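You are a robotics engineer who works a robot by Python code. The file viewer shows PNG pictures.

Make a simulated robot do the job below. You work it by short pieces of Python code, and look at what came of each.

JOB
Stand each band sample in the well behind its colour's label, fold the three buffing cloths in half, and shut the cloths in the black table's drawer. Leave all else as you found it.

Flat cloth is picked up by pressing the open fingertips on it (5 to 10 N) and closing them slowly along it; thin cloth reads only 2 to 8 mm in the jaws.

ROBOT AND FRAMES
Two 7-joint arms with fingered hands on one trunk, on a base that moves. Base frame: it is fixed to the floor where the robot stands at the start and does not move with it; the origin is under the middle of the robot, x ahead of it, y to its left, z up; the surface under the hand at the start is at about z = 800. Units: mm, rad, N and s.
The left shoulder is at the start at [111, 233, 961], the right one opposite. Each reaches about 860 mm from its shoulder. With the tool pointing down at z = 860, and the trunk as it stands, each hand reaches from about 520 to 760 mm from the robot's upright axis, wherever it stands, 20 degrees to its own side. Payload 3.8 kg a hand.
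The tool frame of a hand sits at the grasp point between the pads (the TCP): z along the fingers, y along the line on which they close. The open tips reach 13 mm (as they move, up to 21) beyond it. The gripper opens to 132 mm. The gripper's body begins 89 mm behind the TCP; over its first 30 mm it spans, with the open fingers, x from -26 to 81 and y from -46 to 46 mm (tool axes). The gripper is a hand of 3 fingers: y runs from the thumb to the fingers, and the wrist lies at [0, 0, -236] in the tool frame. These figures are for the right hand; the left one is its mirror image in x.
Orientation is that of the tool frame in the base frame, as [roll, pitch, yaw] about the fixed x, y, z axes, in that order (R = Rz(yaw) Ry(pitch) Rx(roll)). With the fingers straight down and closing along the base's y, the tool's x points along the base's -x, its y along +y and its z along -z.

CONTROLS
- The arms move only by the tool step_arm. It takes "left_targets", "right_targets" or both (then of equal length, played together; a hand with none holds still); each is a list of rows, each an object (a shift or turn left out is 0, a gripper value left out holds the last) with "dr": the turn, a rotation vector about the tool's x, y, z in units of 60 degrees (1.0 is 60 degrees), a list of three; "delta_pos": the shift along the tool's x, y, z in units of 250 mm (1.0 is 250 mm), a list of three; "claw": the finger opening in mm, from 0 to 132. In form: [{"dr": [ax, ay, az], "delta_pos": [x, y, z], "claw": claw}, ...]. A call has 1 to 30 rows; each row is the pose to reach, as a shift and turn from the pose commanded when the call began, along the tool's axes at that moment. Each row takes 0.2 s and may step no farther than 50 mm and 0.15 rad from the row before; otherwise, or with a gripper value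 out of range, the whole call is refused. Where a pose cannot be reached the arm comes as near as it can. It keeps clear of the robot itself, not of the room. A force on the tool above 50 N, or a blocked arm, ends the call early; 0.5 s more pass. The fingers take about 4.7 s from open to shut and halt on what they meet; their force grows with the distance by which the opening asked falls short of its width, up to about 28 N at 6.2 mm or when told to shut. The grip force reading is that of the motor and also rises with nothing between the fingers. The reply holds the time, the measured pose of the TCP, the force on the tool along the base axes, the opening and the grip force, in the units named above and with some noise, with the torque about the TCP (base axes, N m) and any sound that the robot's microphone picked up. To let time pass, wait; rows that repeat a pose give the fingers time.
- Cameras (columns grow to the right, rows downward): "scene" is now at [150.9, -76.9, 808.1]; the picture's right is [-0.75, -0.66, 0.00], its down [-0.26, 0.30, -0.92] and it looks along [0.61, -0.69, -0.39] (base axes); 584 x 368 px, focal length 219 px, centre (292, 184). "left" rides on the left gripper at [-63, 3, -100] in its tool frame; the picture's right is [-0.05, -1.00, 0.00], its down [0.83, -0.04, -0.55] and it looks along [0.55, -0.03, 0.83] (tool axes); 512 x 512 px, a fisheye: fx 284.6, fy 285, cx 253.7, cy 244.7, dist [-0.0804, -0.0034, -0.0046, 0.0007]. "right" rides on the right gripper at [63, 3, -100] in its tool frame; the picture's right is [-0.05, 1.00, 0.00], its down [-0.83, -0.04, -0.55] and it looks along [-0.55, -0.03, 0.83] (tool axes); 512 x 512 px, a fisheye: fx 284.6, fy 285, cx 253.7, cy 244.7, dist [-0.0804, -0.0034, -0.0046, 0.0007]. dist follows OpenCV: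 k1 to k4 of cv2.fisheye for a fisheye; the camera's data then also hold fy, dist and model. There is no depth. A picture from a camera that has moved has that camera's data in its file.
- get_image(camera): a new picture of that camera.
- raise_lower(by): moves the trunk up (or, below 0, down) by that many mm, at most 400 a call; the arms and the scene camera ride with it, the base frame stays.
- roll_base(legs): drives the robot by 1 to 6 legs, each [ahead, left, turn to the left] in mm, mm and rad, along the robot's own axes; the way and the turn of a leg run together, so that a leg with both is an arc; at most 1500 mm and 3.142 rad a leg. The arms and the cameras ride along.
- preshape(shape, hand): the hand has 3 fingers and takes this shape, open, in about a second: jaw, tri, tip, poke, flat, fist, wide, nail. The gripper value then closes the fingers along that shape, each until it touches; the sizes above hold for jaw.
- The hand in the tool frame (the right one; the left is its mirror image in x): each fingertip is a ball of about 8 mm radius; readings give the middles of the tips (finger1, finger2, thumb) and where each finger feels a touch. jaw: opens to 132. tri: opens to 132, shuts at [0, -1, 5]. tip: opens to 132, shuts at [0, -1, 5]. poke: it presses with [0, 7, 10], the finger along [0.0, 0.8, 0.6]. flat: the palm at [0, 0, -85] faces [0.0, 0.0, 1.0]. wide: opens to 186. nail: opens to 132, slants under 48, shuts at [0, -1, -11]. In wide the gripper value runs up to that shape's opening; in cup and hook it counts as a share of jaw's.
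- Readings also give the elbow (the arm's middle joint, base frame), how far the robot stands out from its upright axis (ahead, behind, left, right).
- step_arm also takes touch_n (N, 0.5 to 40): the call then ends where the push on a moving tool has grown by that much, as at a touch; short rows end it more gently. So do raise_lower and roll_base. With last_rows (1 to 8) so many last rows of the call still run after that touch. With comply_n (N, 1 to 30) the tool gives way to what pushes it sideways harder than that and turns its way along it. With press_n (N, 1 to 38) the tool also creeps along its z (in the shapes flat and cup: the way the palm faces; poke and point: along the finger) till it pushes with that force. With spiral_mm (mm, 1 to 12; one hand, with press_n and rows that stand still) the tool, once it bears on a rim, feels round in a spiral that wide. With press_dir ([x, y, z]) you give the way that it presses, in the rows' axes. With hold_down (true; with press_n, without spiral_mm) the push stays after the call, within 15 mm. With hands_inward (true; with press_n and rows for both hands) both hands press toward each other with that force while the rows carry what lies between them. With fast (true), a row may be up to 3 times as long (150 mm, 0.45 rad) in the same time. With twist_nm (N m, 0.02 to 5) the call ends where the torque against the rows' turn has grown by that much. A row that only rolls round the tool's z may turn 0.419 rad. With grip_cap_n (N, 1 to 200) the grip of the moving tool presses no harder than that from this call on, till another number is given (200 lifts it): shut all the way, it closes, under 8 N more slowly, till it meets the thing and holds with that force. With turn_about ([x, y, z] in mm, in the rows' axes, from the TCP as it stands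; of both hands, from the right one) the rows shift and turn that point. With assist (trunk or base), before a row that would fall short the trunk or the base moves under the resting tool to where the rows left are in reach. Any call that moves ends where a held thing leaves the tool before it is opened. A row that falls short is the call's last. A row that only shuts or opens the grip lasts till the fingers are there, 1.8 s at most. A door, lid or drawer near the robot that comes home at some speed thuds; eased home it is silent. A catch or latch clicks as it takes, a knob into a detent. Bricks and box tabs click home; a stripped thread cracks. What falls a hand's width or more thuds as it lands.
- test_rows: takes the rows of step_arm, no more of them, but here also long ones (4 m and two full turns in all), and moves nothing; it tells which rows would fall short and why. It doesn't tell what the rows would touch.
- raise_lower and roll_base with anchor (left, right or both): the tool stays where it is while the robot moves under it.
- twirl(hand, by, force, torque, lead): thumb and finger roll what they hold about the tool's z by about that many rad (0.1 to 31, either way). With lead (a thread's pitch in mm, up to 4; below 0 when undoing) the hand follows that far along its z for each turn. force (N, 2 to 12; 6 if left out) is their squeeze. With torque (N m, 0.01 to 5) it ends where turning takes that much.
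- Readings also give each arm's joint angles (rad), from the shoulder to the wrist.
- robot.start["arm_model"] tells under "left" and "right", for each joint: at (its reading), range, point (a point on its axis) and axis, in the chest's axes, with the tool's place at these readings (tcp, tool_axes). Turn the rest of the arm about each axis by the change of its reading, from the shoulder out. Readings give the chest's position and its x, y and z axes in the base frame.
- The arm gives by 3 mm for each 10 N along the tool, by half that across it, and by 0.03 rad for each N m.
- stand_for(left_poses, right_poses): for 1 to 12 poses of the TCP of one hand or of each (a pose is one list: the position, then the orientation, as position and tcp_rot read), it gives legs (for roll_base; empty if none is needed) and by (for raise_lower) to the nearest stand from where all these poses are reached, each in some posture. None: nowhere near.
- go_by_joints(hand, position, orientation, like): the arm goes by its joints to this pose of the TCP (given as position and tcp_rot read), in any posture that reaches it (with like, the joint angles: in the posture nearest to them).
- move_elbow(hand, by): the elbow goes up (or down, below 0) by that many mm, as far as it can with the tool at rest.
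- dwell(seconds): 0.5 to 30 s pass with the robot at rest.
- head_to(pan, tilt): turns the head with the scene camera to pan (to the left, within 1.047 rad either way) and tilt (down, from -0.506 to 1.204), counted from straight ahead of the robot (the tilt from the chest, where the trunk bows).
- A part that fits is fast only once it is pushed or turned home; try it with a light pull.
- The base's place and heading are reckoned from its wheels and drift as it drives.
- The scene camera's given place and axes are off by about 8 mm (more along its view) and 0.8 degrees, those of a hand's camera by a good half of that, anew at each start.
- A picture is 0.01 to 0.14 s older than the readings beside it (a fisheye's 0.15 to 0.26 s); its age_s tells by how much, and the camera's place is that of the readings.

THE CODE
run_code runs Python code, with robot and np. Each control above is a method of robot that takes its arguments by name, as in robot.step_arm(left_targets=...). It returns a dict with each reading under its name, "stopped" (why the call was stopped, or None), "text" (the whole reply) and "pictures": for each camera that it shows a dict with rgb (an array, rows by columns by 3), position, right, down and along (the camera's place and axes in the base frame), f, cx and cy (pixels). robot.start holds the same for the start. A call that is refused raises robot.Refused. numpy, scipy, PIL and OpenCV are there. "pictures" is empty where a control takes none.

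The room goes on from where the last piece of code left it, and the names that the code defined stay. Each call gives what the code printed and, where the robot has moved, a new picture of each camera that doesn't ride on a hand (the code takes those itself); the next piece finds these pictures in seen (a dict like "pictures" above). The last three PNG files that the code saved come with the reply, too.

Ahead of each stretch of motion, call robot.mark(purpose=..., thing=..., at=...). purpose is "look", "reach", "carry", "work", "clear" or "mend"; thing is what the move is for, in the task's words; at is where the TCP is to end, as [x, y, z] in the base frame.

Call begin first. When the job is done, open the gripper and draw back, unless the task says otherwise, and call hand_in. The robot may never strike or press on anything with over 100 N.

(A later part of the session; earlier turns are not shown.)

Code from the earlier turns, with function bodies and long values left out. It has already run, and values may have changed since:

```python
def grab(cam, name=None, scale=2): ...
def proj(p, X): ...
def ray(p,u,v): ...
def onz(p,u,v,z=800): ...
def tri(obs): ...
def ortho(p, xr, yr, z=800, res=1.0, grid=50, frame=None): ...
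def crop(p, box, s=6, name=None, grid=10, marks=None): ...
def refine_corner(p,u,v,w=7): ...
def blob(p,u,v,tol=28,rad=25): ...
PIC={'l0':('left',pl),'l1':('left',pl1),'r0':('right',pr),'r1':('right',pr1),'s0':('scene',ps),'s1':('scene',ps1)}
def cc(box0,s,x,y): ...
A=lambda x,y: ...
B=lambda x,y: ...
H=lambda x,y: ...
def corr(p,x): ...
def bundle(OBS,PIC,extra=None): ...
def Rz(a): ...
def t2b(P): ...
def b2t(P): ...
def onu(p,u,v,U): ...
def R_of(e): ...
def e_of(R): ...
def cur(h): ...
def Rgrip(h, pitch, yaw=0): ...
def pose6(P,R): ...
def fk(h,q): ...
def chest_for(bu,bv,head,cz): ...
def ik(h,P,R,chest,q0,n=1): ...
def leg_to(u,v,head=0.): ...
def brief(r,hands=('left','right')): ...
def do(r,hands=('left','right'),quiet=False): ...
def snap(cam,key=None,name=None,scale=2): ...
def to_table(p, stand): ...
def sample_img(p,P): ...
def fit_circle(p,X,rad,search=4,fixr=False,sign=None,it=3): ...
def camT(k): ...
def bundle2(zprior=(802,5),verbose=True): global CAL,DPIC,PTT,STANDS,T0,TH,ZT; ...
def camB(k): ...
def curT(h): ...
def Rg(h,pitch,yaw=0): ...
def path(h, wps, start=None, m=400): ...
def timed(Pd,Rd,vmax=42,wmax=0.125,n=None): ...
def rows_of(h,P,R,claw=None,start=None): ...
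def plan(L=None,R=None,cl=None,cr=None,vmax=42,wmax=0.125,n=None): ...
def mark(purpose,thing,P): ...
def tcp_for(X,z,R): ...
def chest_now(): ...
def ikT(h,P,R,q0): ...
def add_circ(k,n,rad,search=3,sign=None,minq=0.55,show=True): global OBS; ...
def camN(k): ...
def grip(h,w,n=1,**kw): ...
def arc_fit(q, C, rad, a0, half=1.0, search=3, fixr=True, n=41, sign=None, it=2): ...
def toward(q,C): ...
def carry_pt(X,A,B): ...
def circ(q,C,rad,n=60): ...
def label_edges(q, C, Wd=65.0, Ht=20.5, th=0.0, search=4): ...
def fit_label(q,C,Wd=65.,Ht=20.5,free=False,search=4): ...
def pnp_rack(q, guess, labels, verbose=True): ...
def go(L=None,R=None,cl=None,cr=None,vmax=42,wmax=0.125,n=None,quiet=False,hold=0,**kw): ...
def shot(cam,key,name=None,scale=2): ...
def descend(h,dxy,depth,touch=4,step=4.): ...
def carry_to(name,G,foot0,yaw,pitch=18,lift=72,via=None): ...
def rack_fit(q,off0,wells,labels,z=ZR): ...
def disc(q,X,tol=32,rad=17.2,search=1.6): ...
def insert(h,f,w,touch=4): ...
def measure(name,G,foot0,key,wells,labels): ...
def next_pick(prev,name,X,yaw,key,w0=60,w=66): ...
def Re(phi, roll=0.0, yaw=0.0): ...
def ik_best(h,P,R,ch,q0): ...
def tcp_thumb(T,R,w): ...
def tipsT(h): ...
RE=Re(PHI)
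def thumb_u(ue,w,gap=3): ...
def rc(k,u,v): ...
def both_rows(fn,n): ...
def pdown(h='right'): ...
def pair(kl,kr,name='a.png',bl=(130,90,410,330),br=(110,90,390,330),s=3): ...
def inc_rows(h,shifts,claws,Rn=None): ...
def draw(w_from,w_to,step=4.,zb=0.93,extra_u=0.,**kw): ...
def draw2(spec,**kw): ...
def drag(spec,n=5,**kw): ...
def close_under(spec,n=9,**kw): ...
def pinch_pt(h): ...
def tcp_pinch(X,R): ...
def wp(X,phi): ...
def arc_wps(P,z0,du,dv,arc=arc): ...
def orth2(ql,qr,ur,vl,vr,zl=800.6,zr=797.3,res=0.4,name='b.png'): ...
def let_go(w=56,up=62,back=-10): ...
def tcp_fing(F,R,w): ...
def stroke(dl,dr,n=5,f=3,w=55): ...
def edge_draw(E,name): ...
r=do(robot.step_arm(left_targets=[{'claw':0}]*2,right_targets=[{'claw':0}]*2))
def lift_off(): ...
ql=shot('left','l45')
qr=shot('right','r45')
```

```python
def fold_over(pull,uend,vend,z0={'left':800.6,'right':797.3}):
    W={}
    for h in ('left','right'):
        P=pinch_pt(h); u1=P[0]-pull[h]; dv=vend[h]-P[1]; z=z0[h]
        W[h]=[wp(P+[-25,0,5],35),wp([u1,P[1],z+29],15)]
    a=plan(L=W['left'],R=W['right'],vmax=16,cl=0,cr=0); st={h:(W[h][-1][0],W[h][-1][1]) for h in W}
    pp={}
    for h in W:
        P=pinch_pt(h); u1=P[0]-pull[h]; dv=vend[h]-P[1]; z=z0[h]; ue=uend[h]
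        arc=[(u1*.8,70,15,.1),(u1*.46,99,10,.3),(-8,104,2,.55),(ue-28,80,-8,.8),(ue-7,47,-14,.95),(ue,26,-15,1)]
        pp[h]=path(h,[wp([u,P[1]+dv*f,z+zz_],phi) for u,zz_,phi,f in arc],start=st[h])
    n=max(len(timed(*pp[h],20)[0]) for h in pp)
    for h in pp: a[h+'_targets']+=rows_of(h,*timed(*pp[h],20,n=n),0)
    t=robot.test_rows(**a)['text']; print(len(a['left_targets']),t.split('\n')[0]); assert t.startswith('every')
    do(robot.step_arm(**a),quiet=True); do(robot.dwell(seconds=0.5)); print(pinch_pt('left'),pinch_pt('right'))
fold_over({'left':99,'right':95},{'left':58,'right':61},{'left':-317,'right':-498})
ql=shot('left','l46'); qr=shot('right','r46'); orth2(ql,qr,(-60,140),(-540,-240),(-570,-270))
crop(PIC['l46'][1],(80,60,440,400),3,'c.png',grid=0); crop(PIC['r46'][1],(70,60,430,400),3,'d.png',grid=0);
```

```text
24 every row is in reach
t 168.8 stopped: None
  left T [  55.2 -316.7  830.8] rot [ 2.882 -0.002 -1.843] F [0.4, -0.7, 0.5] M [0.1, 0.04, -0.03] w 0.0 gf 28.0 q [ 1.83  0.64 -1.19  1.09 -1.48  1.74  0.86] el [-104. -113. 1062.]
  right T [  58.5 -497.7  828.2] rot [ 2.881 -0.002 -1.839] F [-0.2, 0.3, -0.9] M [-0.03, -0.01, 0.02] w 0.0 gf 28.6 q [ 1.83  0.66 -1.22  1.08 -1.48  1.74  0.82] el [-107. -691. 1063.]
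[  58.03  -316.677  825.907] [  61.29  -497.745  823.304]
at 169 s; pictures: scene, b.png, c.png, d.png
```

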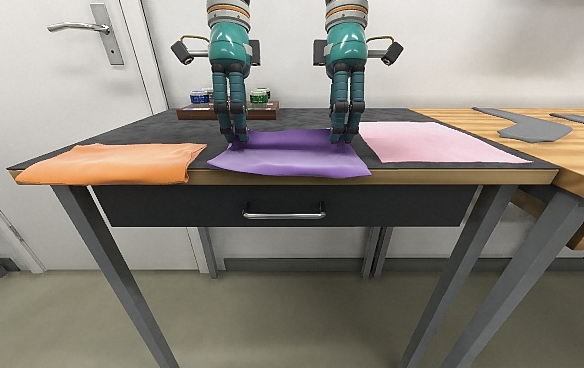

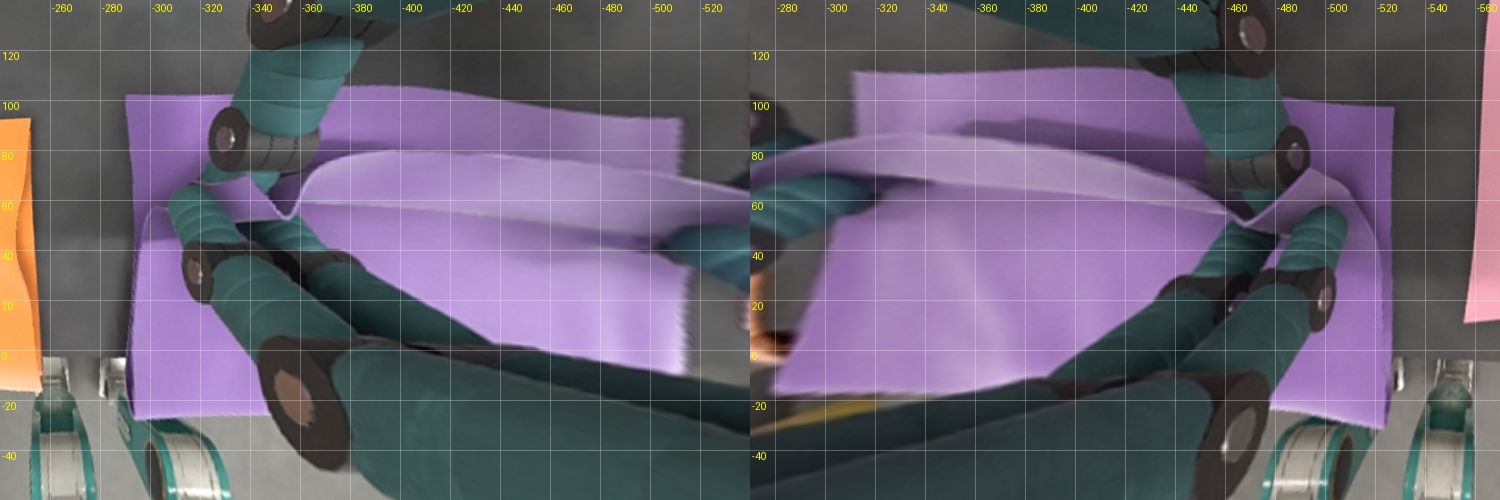

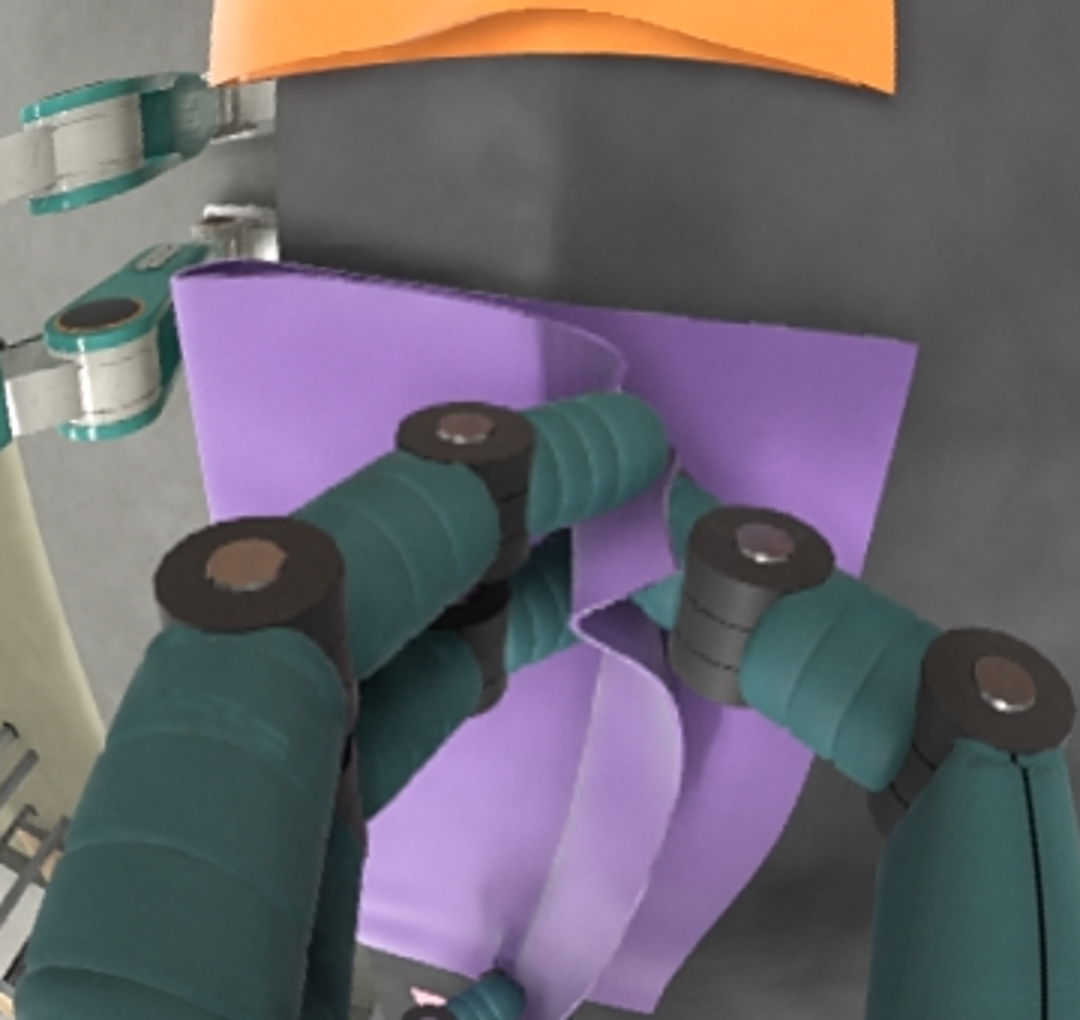

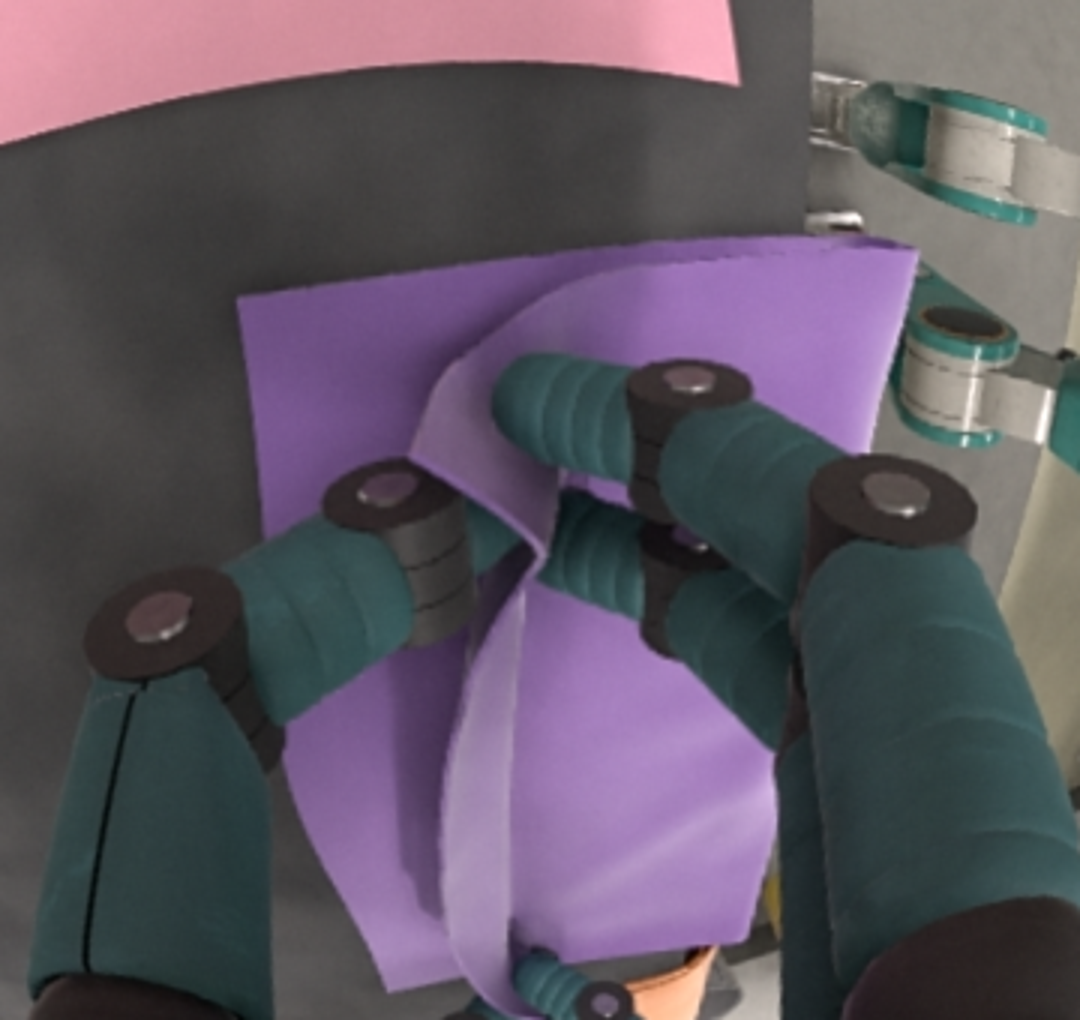

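```python
mark("clear","purple buffing cloth",[-15,-493,883])
def let_go(w=60,up=58,back=-12):
    n=10; ws=np.linspace(0,w,n+1)[1:]; zs=np.array([0,0,1,3,7,13,22,34,47,up]); us=np.array([1,2,3,4,5,5,4,1,-5,back])
    sh=[[u,0,z] for u,z in zip(us,zs)]
    return do(robot.step_arm(left_targets=inc_rows('left',sh,ws),right_targets=inc_rows('right',sh,ws)),quiet=True)
let_go()
ql=shot('left','l47'); qr=shot('right','r47'); orth2(ql,qr,(-60,140),(-540,-240),(-570,-270))
crop(PIC['l47'][1],(80,60,440,400),3,'c.png',grid=0); crop(PIC['r47'][1],(70,60,430,400),3,'d.png',grid=0);
```

```text
at 172 s; pictures: scene, b.png, c.png, d.png
```

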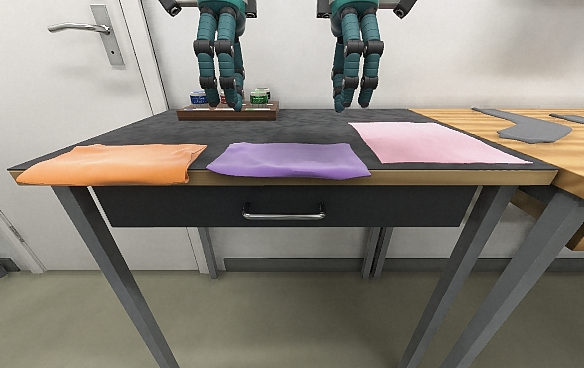

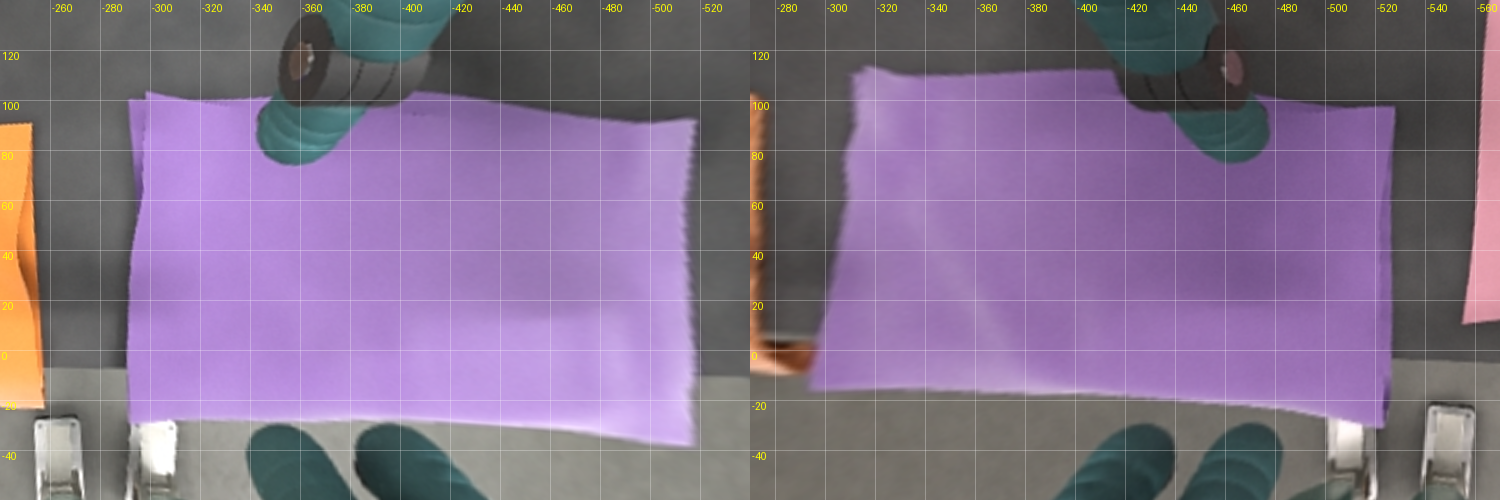

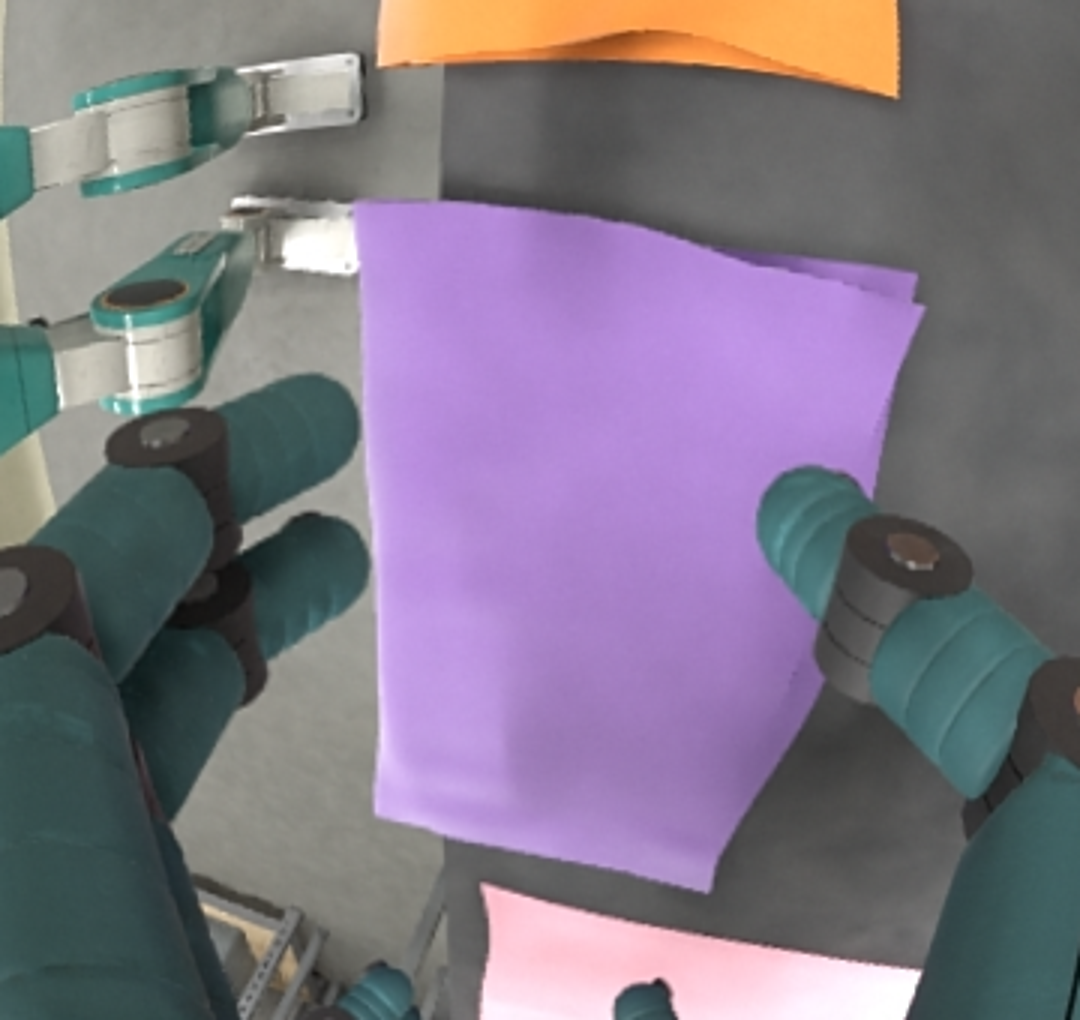

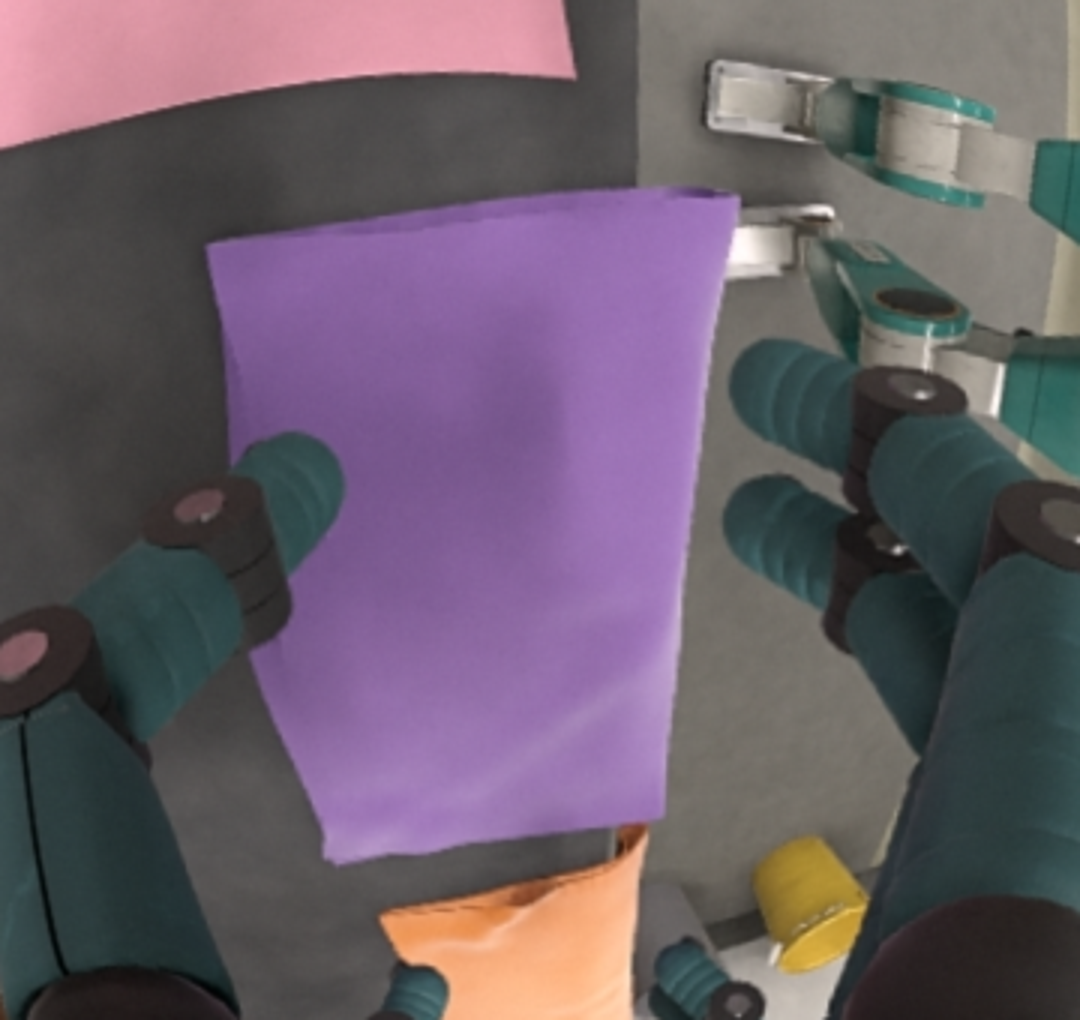

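```python
go(L=[([-20,-303,885],RE)],R=[([-17,-495,883],RE)],cl=70,cr=70,vmax=32,quiet=True)
mark("reach","pink buffing cloth",[12,-757,795])
do(robot.roll_base(legs=[leg_to(-507,-663)]),quiet=True); r=do(robot.dwell(seconds=0.5))
print(b2t([*r['robot x, y, heading'][:2],0]),r['robot x, y, heading'])
ql=shot('left','l50'); qr=shot('right','r50'); orth2(ql,qr,(-60,300),(-830,-490),(-860,-520),res=0.45)
orth2(ql,qr,(-30,70),(-640,-500),(-830,-690),res=0.18,name='c.png')
```

```text
t 177.9 stopped: None
  left T [ -17.9 -568.   885.6] rot [-2.448  0.004 -1.84 ] F [0.4, 0.8, 0.4] M [-0.08, 0.14, -0.11] w 69.1 gf 0.1 q [ 1.81  1.   -1.32  2.37 -2.31  1.65  1.78] el [-137. -273. 1092.]
  right T [ -14.5 -760.1  883.9] rot [-2.445 -0.002 -1.838] F [-0.8, 0.5, 0.1] M [-0.06, -0.09, -0.03] w 69.8 gf 0.0 q [ 1.82  1.   -1.34  2.35 -2.32  1.61  1.77] el [ -140. -1057.  1095.]
[-507.656 -666.739    0.   ] [-339.0, -525.1, -0.276]
at 178 s; pictures: scene, b.png, c.png
```

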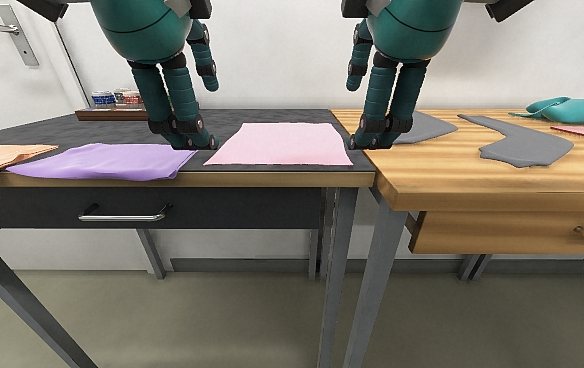

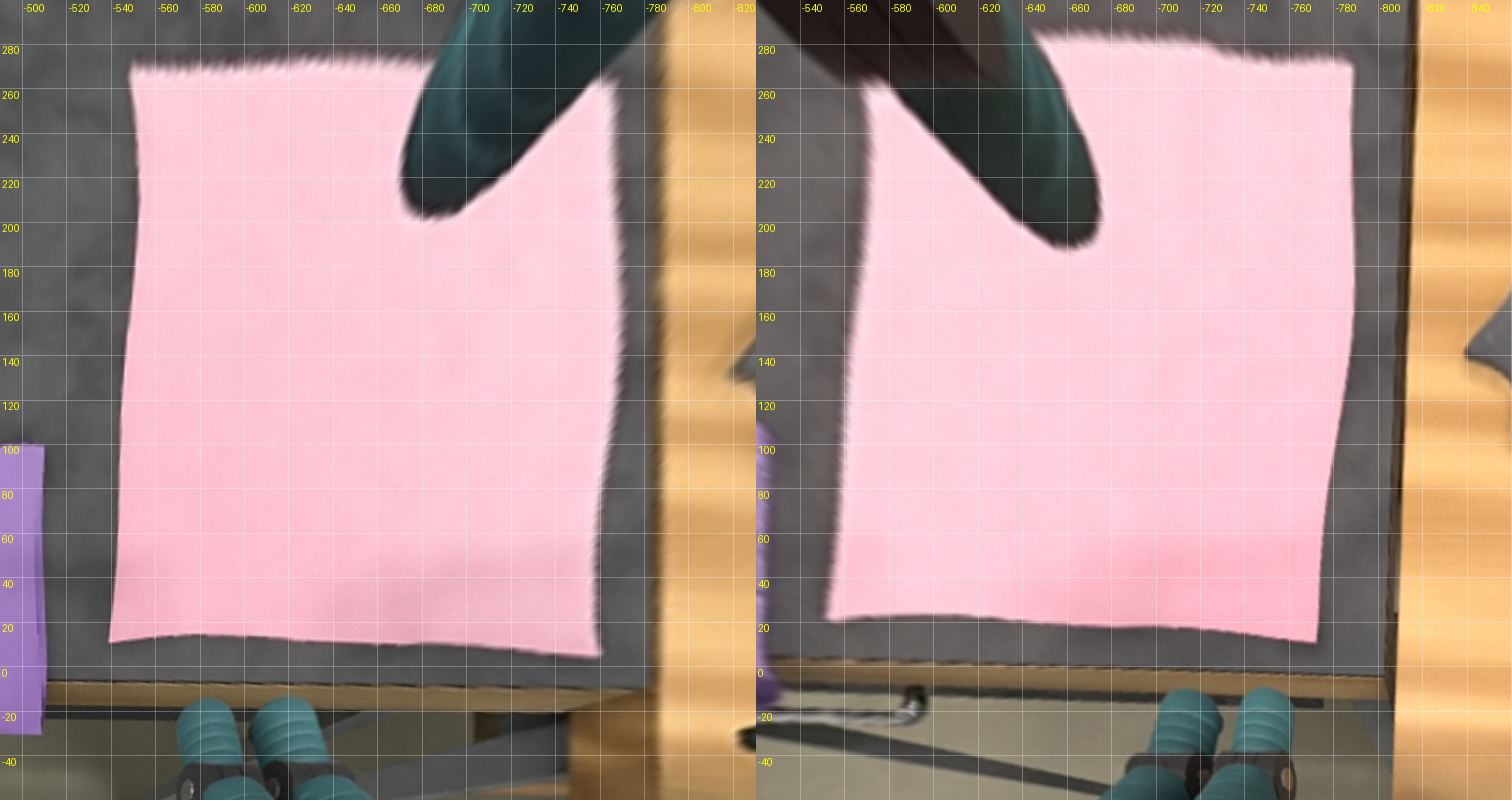

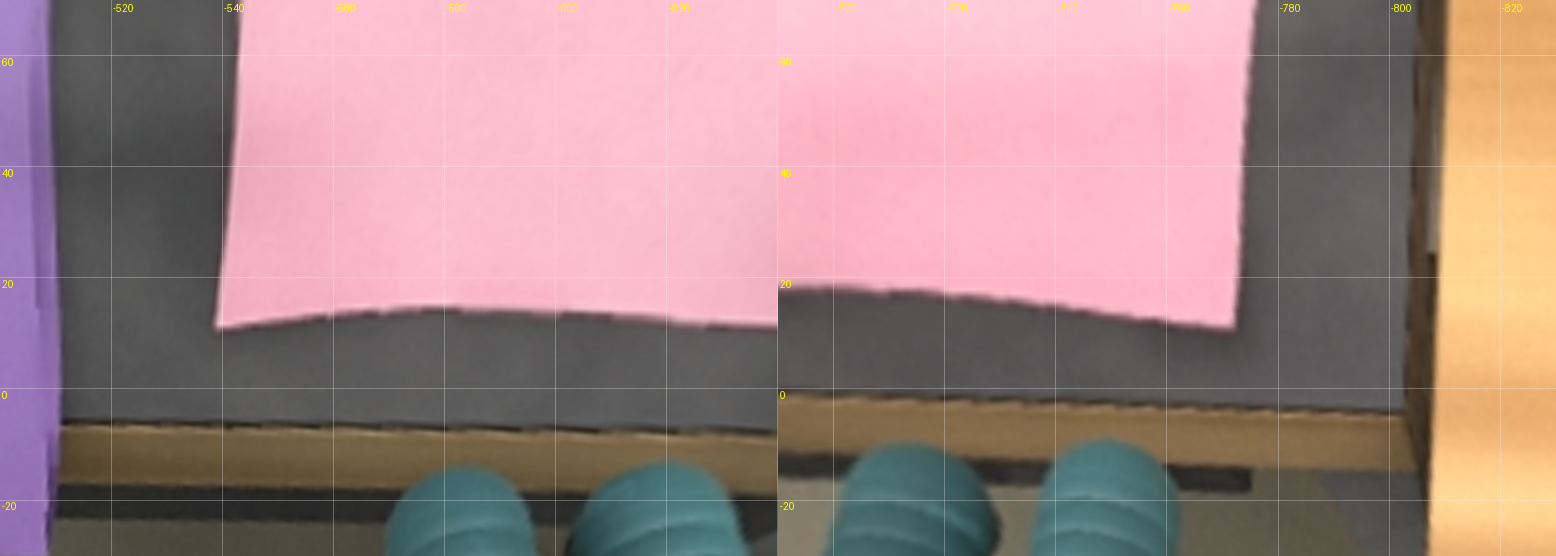

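```python
def edge_draw(E,name,W0=64.):
    Pk={h:tcp_thumb([E[h]['ce']+29,E[h]['v'],E[h]['zt']+3.5],RE,W0) for h in E}
    mark("reach",name,Pk['right'])
    a=plan(L=[(Pk['left']+[-7,0,30],RE),(Pk['left'],RE)],R=[(Pk['right']+[-7,0,30],RE),(Pk['right'],RE)],cl=W0,cr=W0,vmax=22)
    t=robot.test_rows(**a)['text']; assert t.startswith('every'),t
    r=do(robot.step_arm(**a),quiet=True); assert not r['stopped']; print(tipsT('left'),tipsT('right'))
    mark("work",name,[58,E['right']['v']-12,828])
    a={}; n=9
    for h in E:
        T=tipsT(h)[2]; dz=E[h]['zt']-T[2]-2; du=(E[h]['ue']+5-3.5)-T[0]
        sh=[[0,0,dz*.6],[0,0,dz],[0,0,dz],[0,0,dz]]+[[du*(i+1)/n,0,dz] for i in range(n)]
        a[h+'_targets']=inc_rows(h,sh,[W0]*len(sh))
    r=do(robot.step_arm(**a,press_n=8,press_dir=pdown())); print(r.get('left_touch'),r.get('right_touch')); print(tipsT('left'),tipsT('right'))
E={'left':dict(ue=-4.2,ce=13.,v=-560.5,zt=810.),'right':dict(ue=-1.6,ce=13.5,v=-748.5,zt=806.8)}
edge_draw(E,"pink buffing cloth")
ql=shot('left','l51'); qr=shot('right','r51'); pair('l51','r51',bl=(110,90,430,330),br=(90,90,410,330),s=2); orth2(ql,qr,(-40,80),(-680,-520),(-800,-640),res=0.2)
```

```text
[[ -19.368 -548.546  761.218]
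 [ -18.021 -572.345  761.928]
 [  41.568 -560.189  814.147]] [[ -17.023 -761.273  758.141]
 [ -16.749 -736.473  758.756]
 [  42.611 -748.286  811.541]]
t 182.8 stopped: None
  left T [ -31.8 -561.   784.9] rot [-2.424 -0.003 -1.838] F [6.6, -1.4, 9.8] M [-0.13, -0.06, -0.13] w 64.1 gf 0.1 q [ 1.58  0.94 -1.48  2.34 -2.67  1.61  1.85] el [-147. -270. 1019.]
  right T [ -29.6 -748.5  781.4] rot [-2.426  0.002 -1.845] F [6.5, -1.1, 10.5] M [-0.15, -0.36, -0.05] w 65.2 gf 0.1 q [ 1.62  0.87 -1.5   2.29 -2.66  1.61  1.86] el [ -139. -1038.  1018.]
  >> left joints allow a turn about the tool's z of: [5.76, -1.571]
  >> right joints allow a turn about the tool's z of: [1.571, -5.934]
None [None, None, [-0.3, -37.7, 9.7]]
[[ -58.529 -549.227  754.785]
 [ -57.154 -573.018  755.692]
 [   2.375 -560.771  809.655]] [[ -55.409 -760.806  751.421]
 [ -55.098 -736.008  752.091]
 [   5.7   -748.653  806.93 ]]
at 183 s; pictures: scene, a.png, b.png
```

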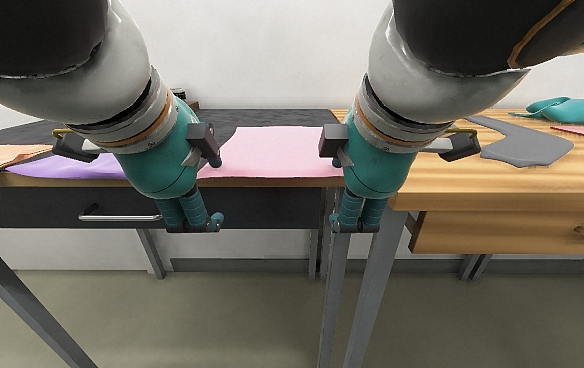

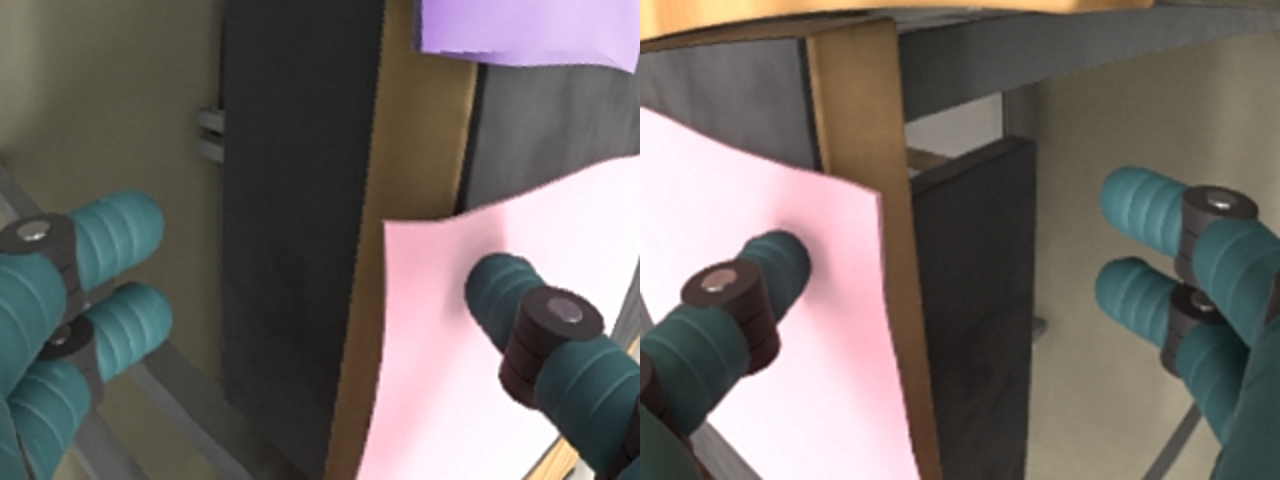

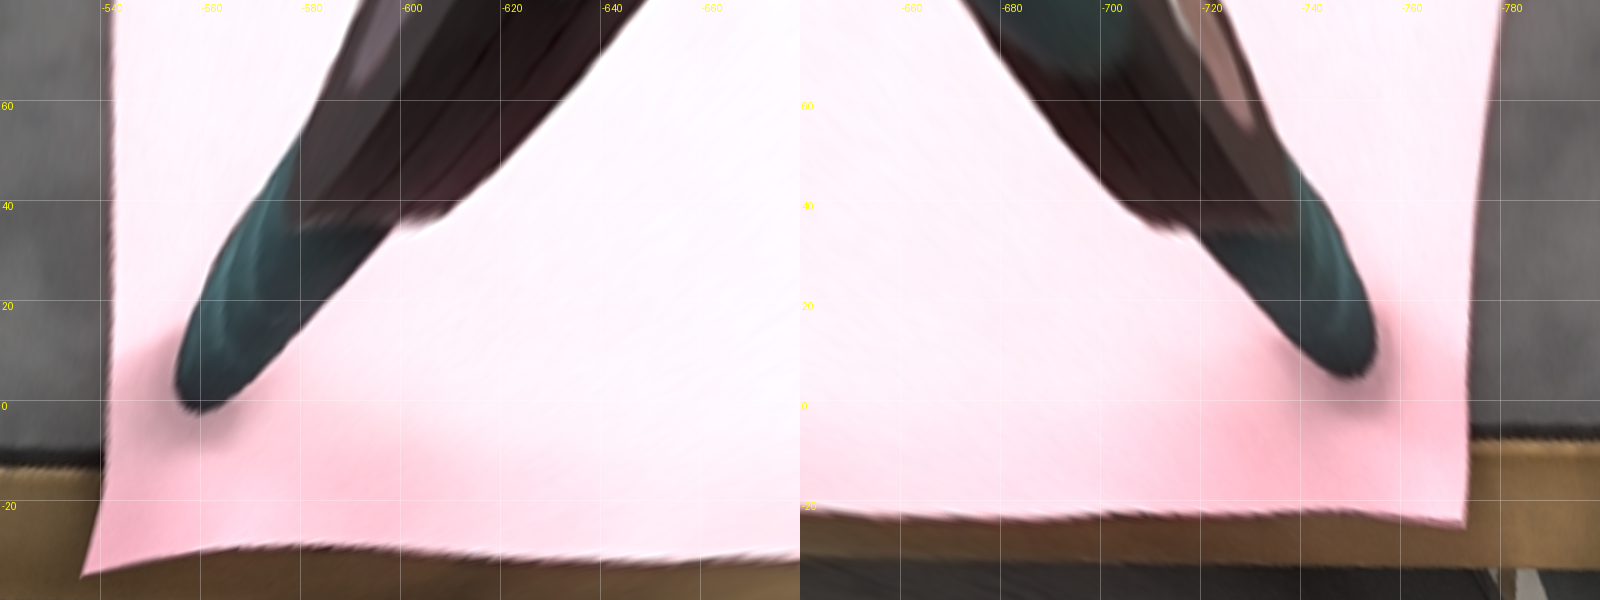

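```python
def pinch_rim(tgt,w0,comp=(3.5,0,3.),n=12):
    a={}
    for h in tgt:
        P,R=curT(h); d=np.array(tgt[h],float)-P+comp; d0=np.array(comp)+[0,0,1.5]
        sh=[d0]+[d0+(d-d0)*(i+1)/n for i in range(n)]; ws=[w0]+list(np.linspace(w0,0,n+1)[1:])
        a[h+'_targets']=inc_rows(h,sh+sh[-1:]*2,ws+[0,0])
    r=do(robot.step_arm(**a)); print(r['left_fingertips'],r['right_fingertips'],r.get('left_touch'),r.get('right_touch')); print(tipsT('left'),tipsT('right'))
pinch_rim({'left':[-15.7,-561,806.5],'right':[-13.1,-748.3,803.3]},64)
ql=shot('left','l52'); qr=shot('right','r52'); pair('l52','r52')
```

```text
t 186.4 stopped: None
  left T [ -15.6 -561.5  805.8] rot [-2.438 -0.002 -1.84 ] F [0.8, -0.4, 4.7] M [-0.08, 0.08, -0.13] w 0.0 gf 19.3 q [ 1.63  0.96 -1.42  2.31 -2.58  1.58  1.79] el [-145. -267. 1035.]
  right T [ -14.2 -748.1  801. ] rot [-2.447  0.    -1.843] F [-2.5, 1.2, 0.1] M [-0.04, -0.09, -0.05] w 14.8 gf 5.2 q [ 1.66  0.89 -1.44  2.26 -2.56  1.58  1.81] el [ -138. -1041.  1033.]
  >> left joints allow a turn about the tool's z of: [5.76, -1.745]
  >> right joints allow a turn about the tool's z of: [1.745, -5.76]
[[-11.9, 0.9, 4.8], [11.9, 0.4, 4.0], [-0.2, -11.4, 4.2]] [[12.3, 0.7, 4.8], [-11.7, 0.0, 4.5], [0.3, -27.5, 3.6]] [[-10.0, -2.9, 11.4], [13.3, -2.3, 13.6], None] [[14.2, -2.4, 11.5], None, None]
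[[ -13.256 -549.597  801.534]
 [ -13.326 -573.395  802.515]
 [  -4.233 -561.255  809.972]] [[ -11.638 -760.358  796.864]
 [ -11.287 -736.358  797.543]
 [   9.263 -748.363  815.836]]
at 187 s; pictures: scene, a.png
```

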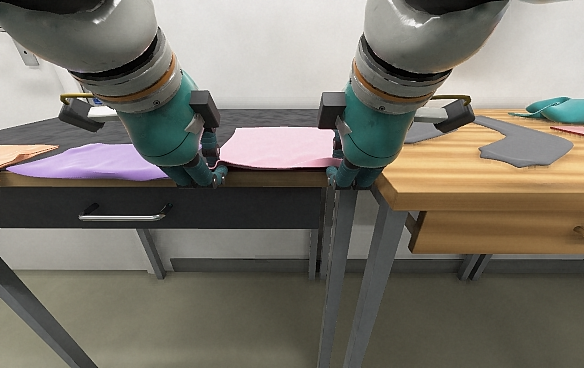

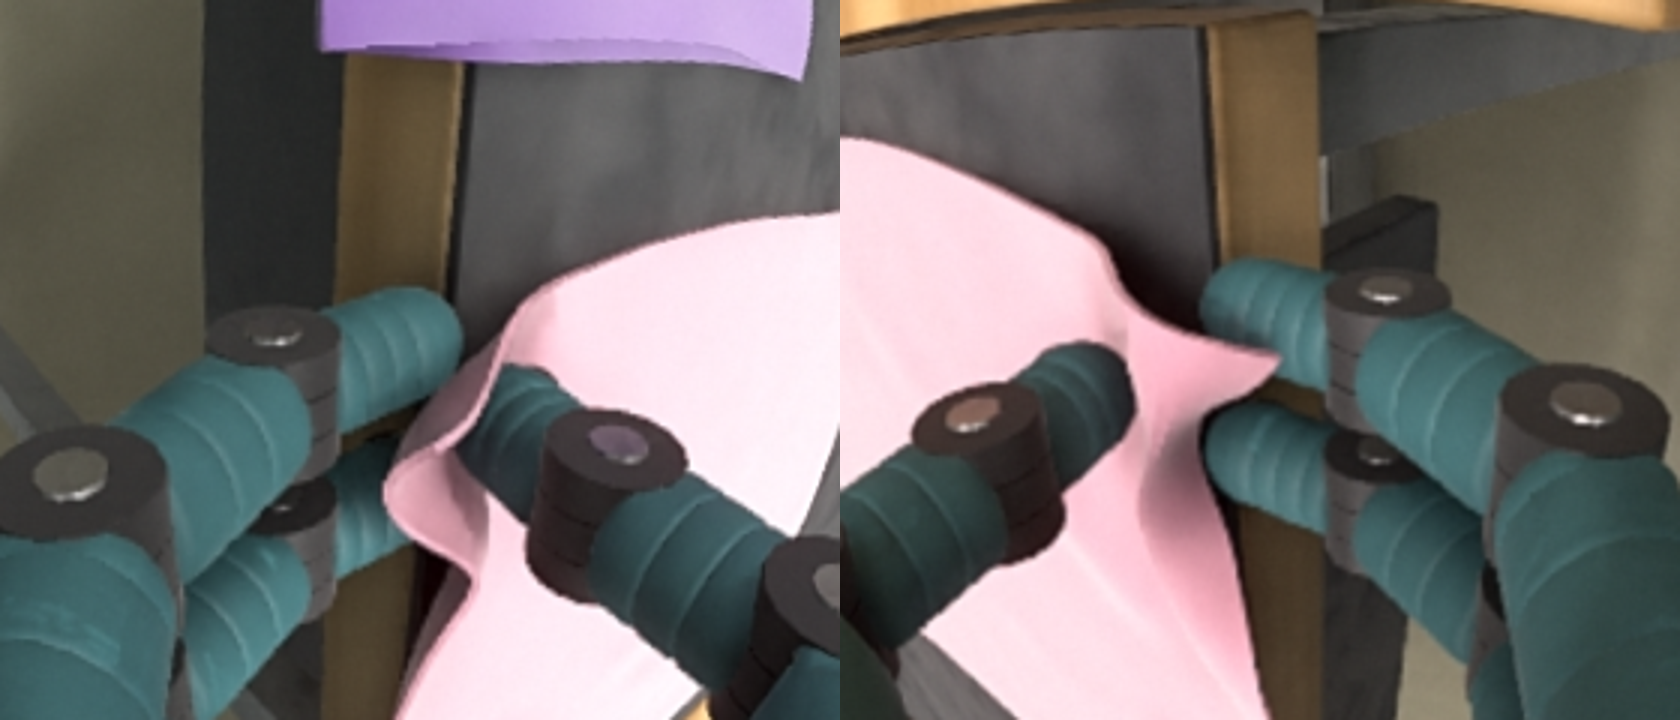

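```python
r=do(robot.step_arm(right_targets=inc_rows('right',[[0,0,1.5],[0,0,2.5],[0,0,2.5],[0,0,2.5]],[0]*4)+[],),hands=['right'])
print(r['right_fingertips'],r.get('right_touch')); print(tipsT('right'))
if r['right_grip_width']>6: r=do(robot.step_arm(right_targets=[{'claw':0}]),hands=['right'])
qr=shot('right','r53'); crop(PIC['r53'][1],(150,120,370,300),5,'a.png',grid=0);
```

```text
t 187.9 stopped: None
  right T [ -14.9 -748.1  803. ] rot [-2.447  0.002 -1.843] F [-4.4, 1.4, -0.8] M [-0.06, -0.13, -0.05] w 9.7 gf 4.8 q [ 1.66  0.89 -1.44  2.27 -2.56  1.58  1.81] el [ -137. -1042.  1034.]
  >> right joints allow a turn about the tool's z of: [1.745, -5.76]
[[11.8, -0.9, 4.7], [-11.6, -2.7, 3.8], [-0.4, -23.0, 3.0]] [[13.4, -3.3, 11.7], [-7.1, -4.0, 13.2], None]
[[ -11.201 -759.848  799.941]
 [ -10.389 -736.452  801.832]
 [   4.694 -747.682  815.417]]
t 188.2 stopped: None
  right T [ -15.2 -748.   803.5] rot [-2.447  0.002 -1.843] F [-4.4, 1.4, -0.7] M [-0.08, -0.1, -0.06] w 8.6 gf 4.6 q [ 1.66  0.89 -1.44  2.27 -2.56  1.59  1.81] el [ -137. -1042.  1035.]
  >> right joints allow a turn about the tool's z of: [1.745, -5.76]
at 188 s; pictures: scene, a.png
```

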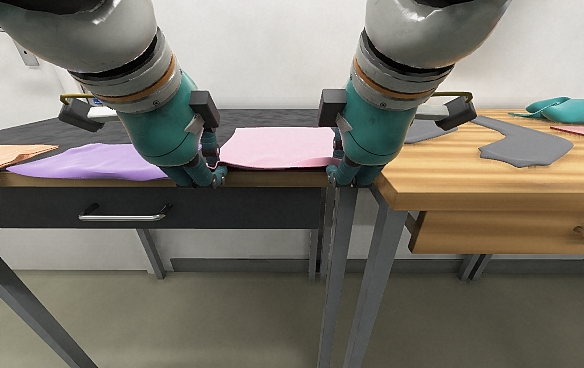

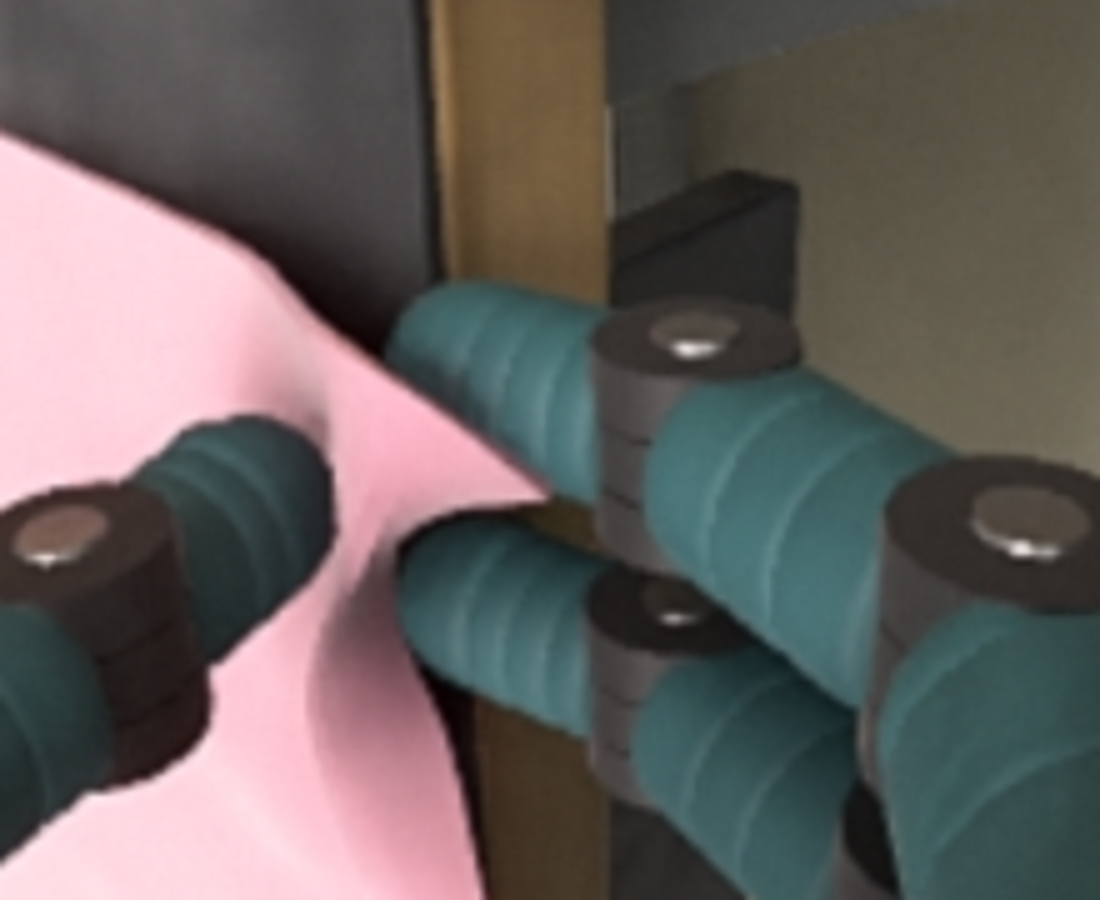

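```python
r=do(robot.step_arm(right_targets=inc_rows('right',[[-1.5,0,0],[-3,0,0],[-3.5,0,0],[-3.5,0,0],[-3.5,0,0]],[0]*5)),hands=['right'])
print(r['right_fingertips'],r.get('right_touch')); print(tipsT('right'))
qr=shot('right','r53'); crop(PIC['r53'][1],(150,120,370,300),5,'a.png',grid=0);
```

```text
t 189.9 stopped: None
  right T [ -17.3 -748.3  803.2] rot [-2.445  0.    -1.843] F [-1.4, 1.0, 0.1] M [-0.09, -0.09, -0.06] w 7.6 gf 4.8 q [ 1.66  0.89 -1.44  2.28 -2.56  1.59  1.81] el [ -138. -1041.  1034.]
  >> right joints allow a turn about the tool's z of: [1.745, -5.76]
[[11.9, -4.1, 2.3], [-11.6, -4.6, 3.1], [0.4, -21.0, 2.1]] [[16.2, -6.0, 11.8], None, None]
[[ -12.699 -760.213  804.066]
 [ -11.797 -736.714  803.774]
 [   0.138 -748.716  815.063]]
at 190 s; pictures: scene, a.png
```

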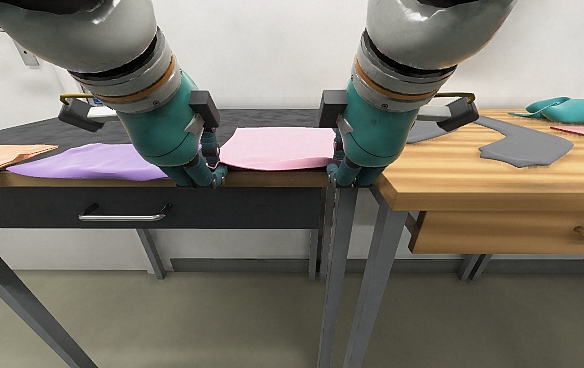

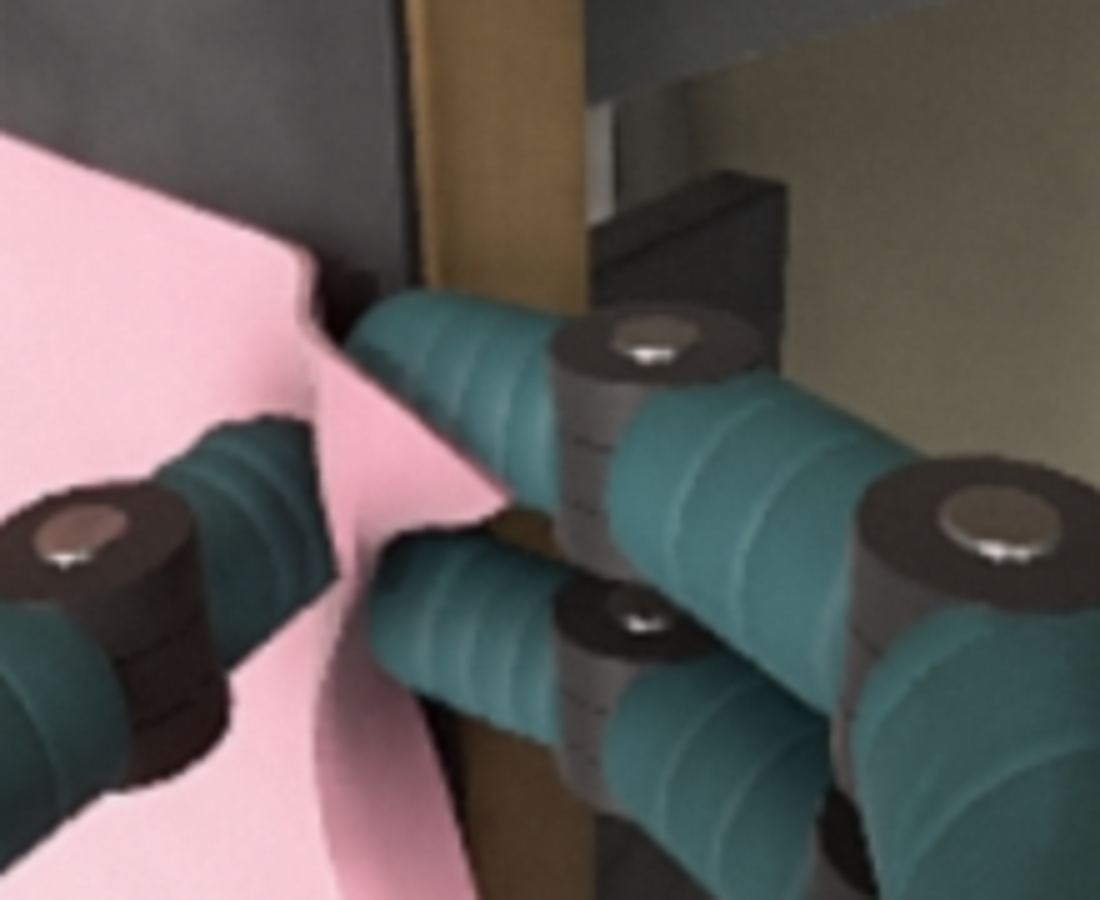

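```python
sl=[[0,0,2],[0,0,4],[-1,0,6],[-2,-1,8],[-4,-1,9],[-6,-2,10],[-8,-2,11],[-10,-3,12],[-12,-3,13]]; sr=[[a,-b,c] for a,b,c in sl]
do(robot.step_arm(left_targets=inc_rows('left',sl,[0]*9),right_targets=inc_rows('right',sr,[0]*9)),quiet=True)
r=do(robot.dwell(seconds=0.5)); print(r['left_fingertips'],r['right_fingertips']); print(pinch_pt('left'),pinch_pt('right'))
ql=shot('left','l54'); qr=shot('right','r54'); pair('l54','r54'); orth2(ql,qr,(-40,280),(-760,-500),(-840,-580),res=0.4)
```

```text
t 192.8 stopped: None
  left T [ -27.5 -563.6  816.8] rot [-2.442  0.    -1.838] F [0.6, 0.5, 0.2] M [-0.09, 0.13, -0.12] w 0.0 gf 23.2 q [ 1.64  0.95 -1.4   2.36 -2.55  1.63  1.81] el [-144. -270. 1039.]
  right T [ -28.9 -745.7  816.3] rot [-2.445  0.001 -1.843] F [-0.7, 0.8, -0.1] M [-0.07, -0.12, -0.04] w 6.1 gf 24.7 q [ 1.68  0.89 -1.44  2.32 -2.53  1.64  1.84] el [ -135. -1038.  1042.]
[[-12.0, -0.8, 4.3], [11.3, -0.2, 2.9], [-0.1, -8.8, 4.0]] [[12.6, -4.6, 2.7], [-11.6, -7.2, 2.0], [-0.1, -17.9, 2.6]]
[ -21.888 -563.536  816.315] [ -23.301 -745.74   815.798]
at 193 s; pictures: scene, a.png, b.png
```

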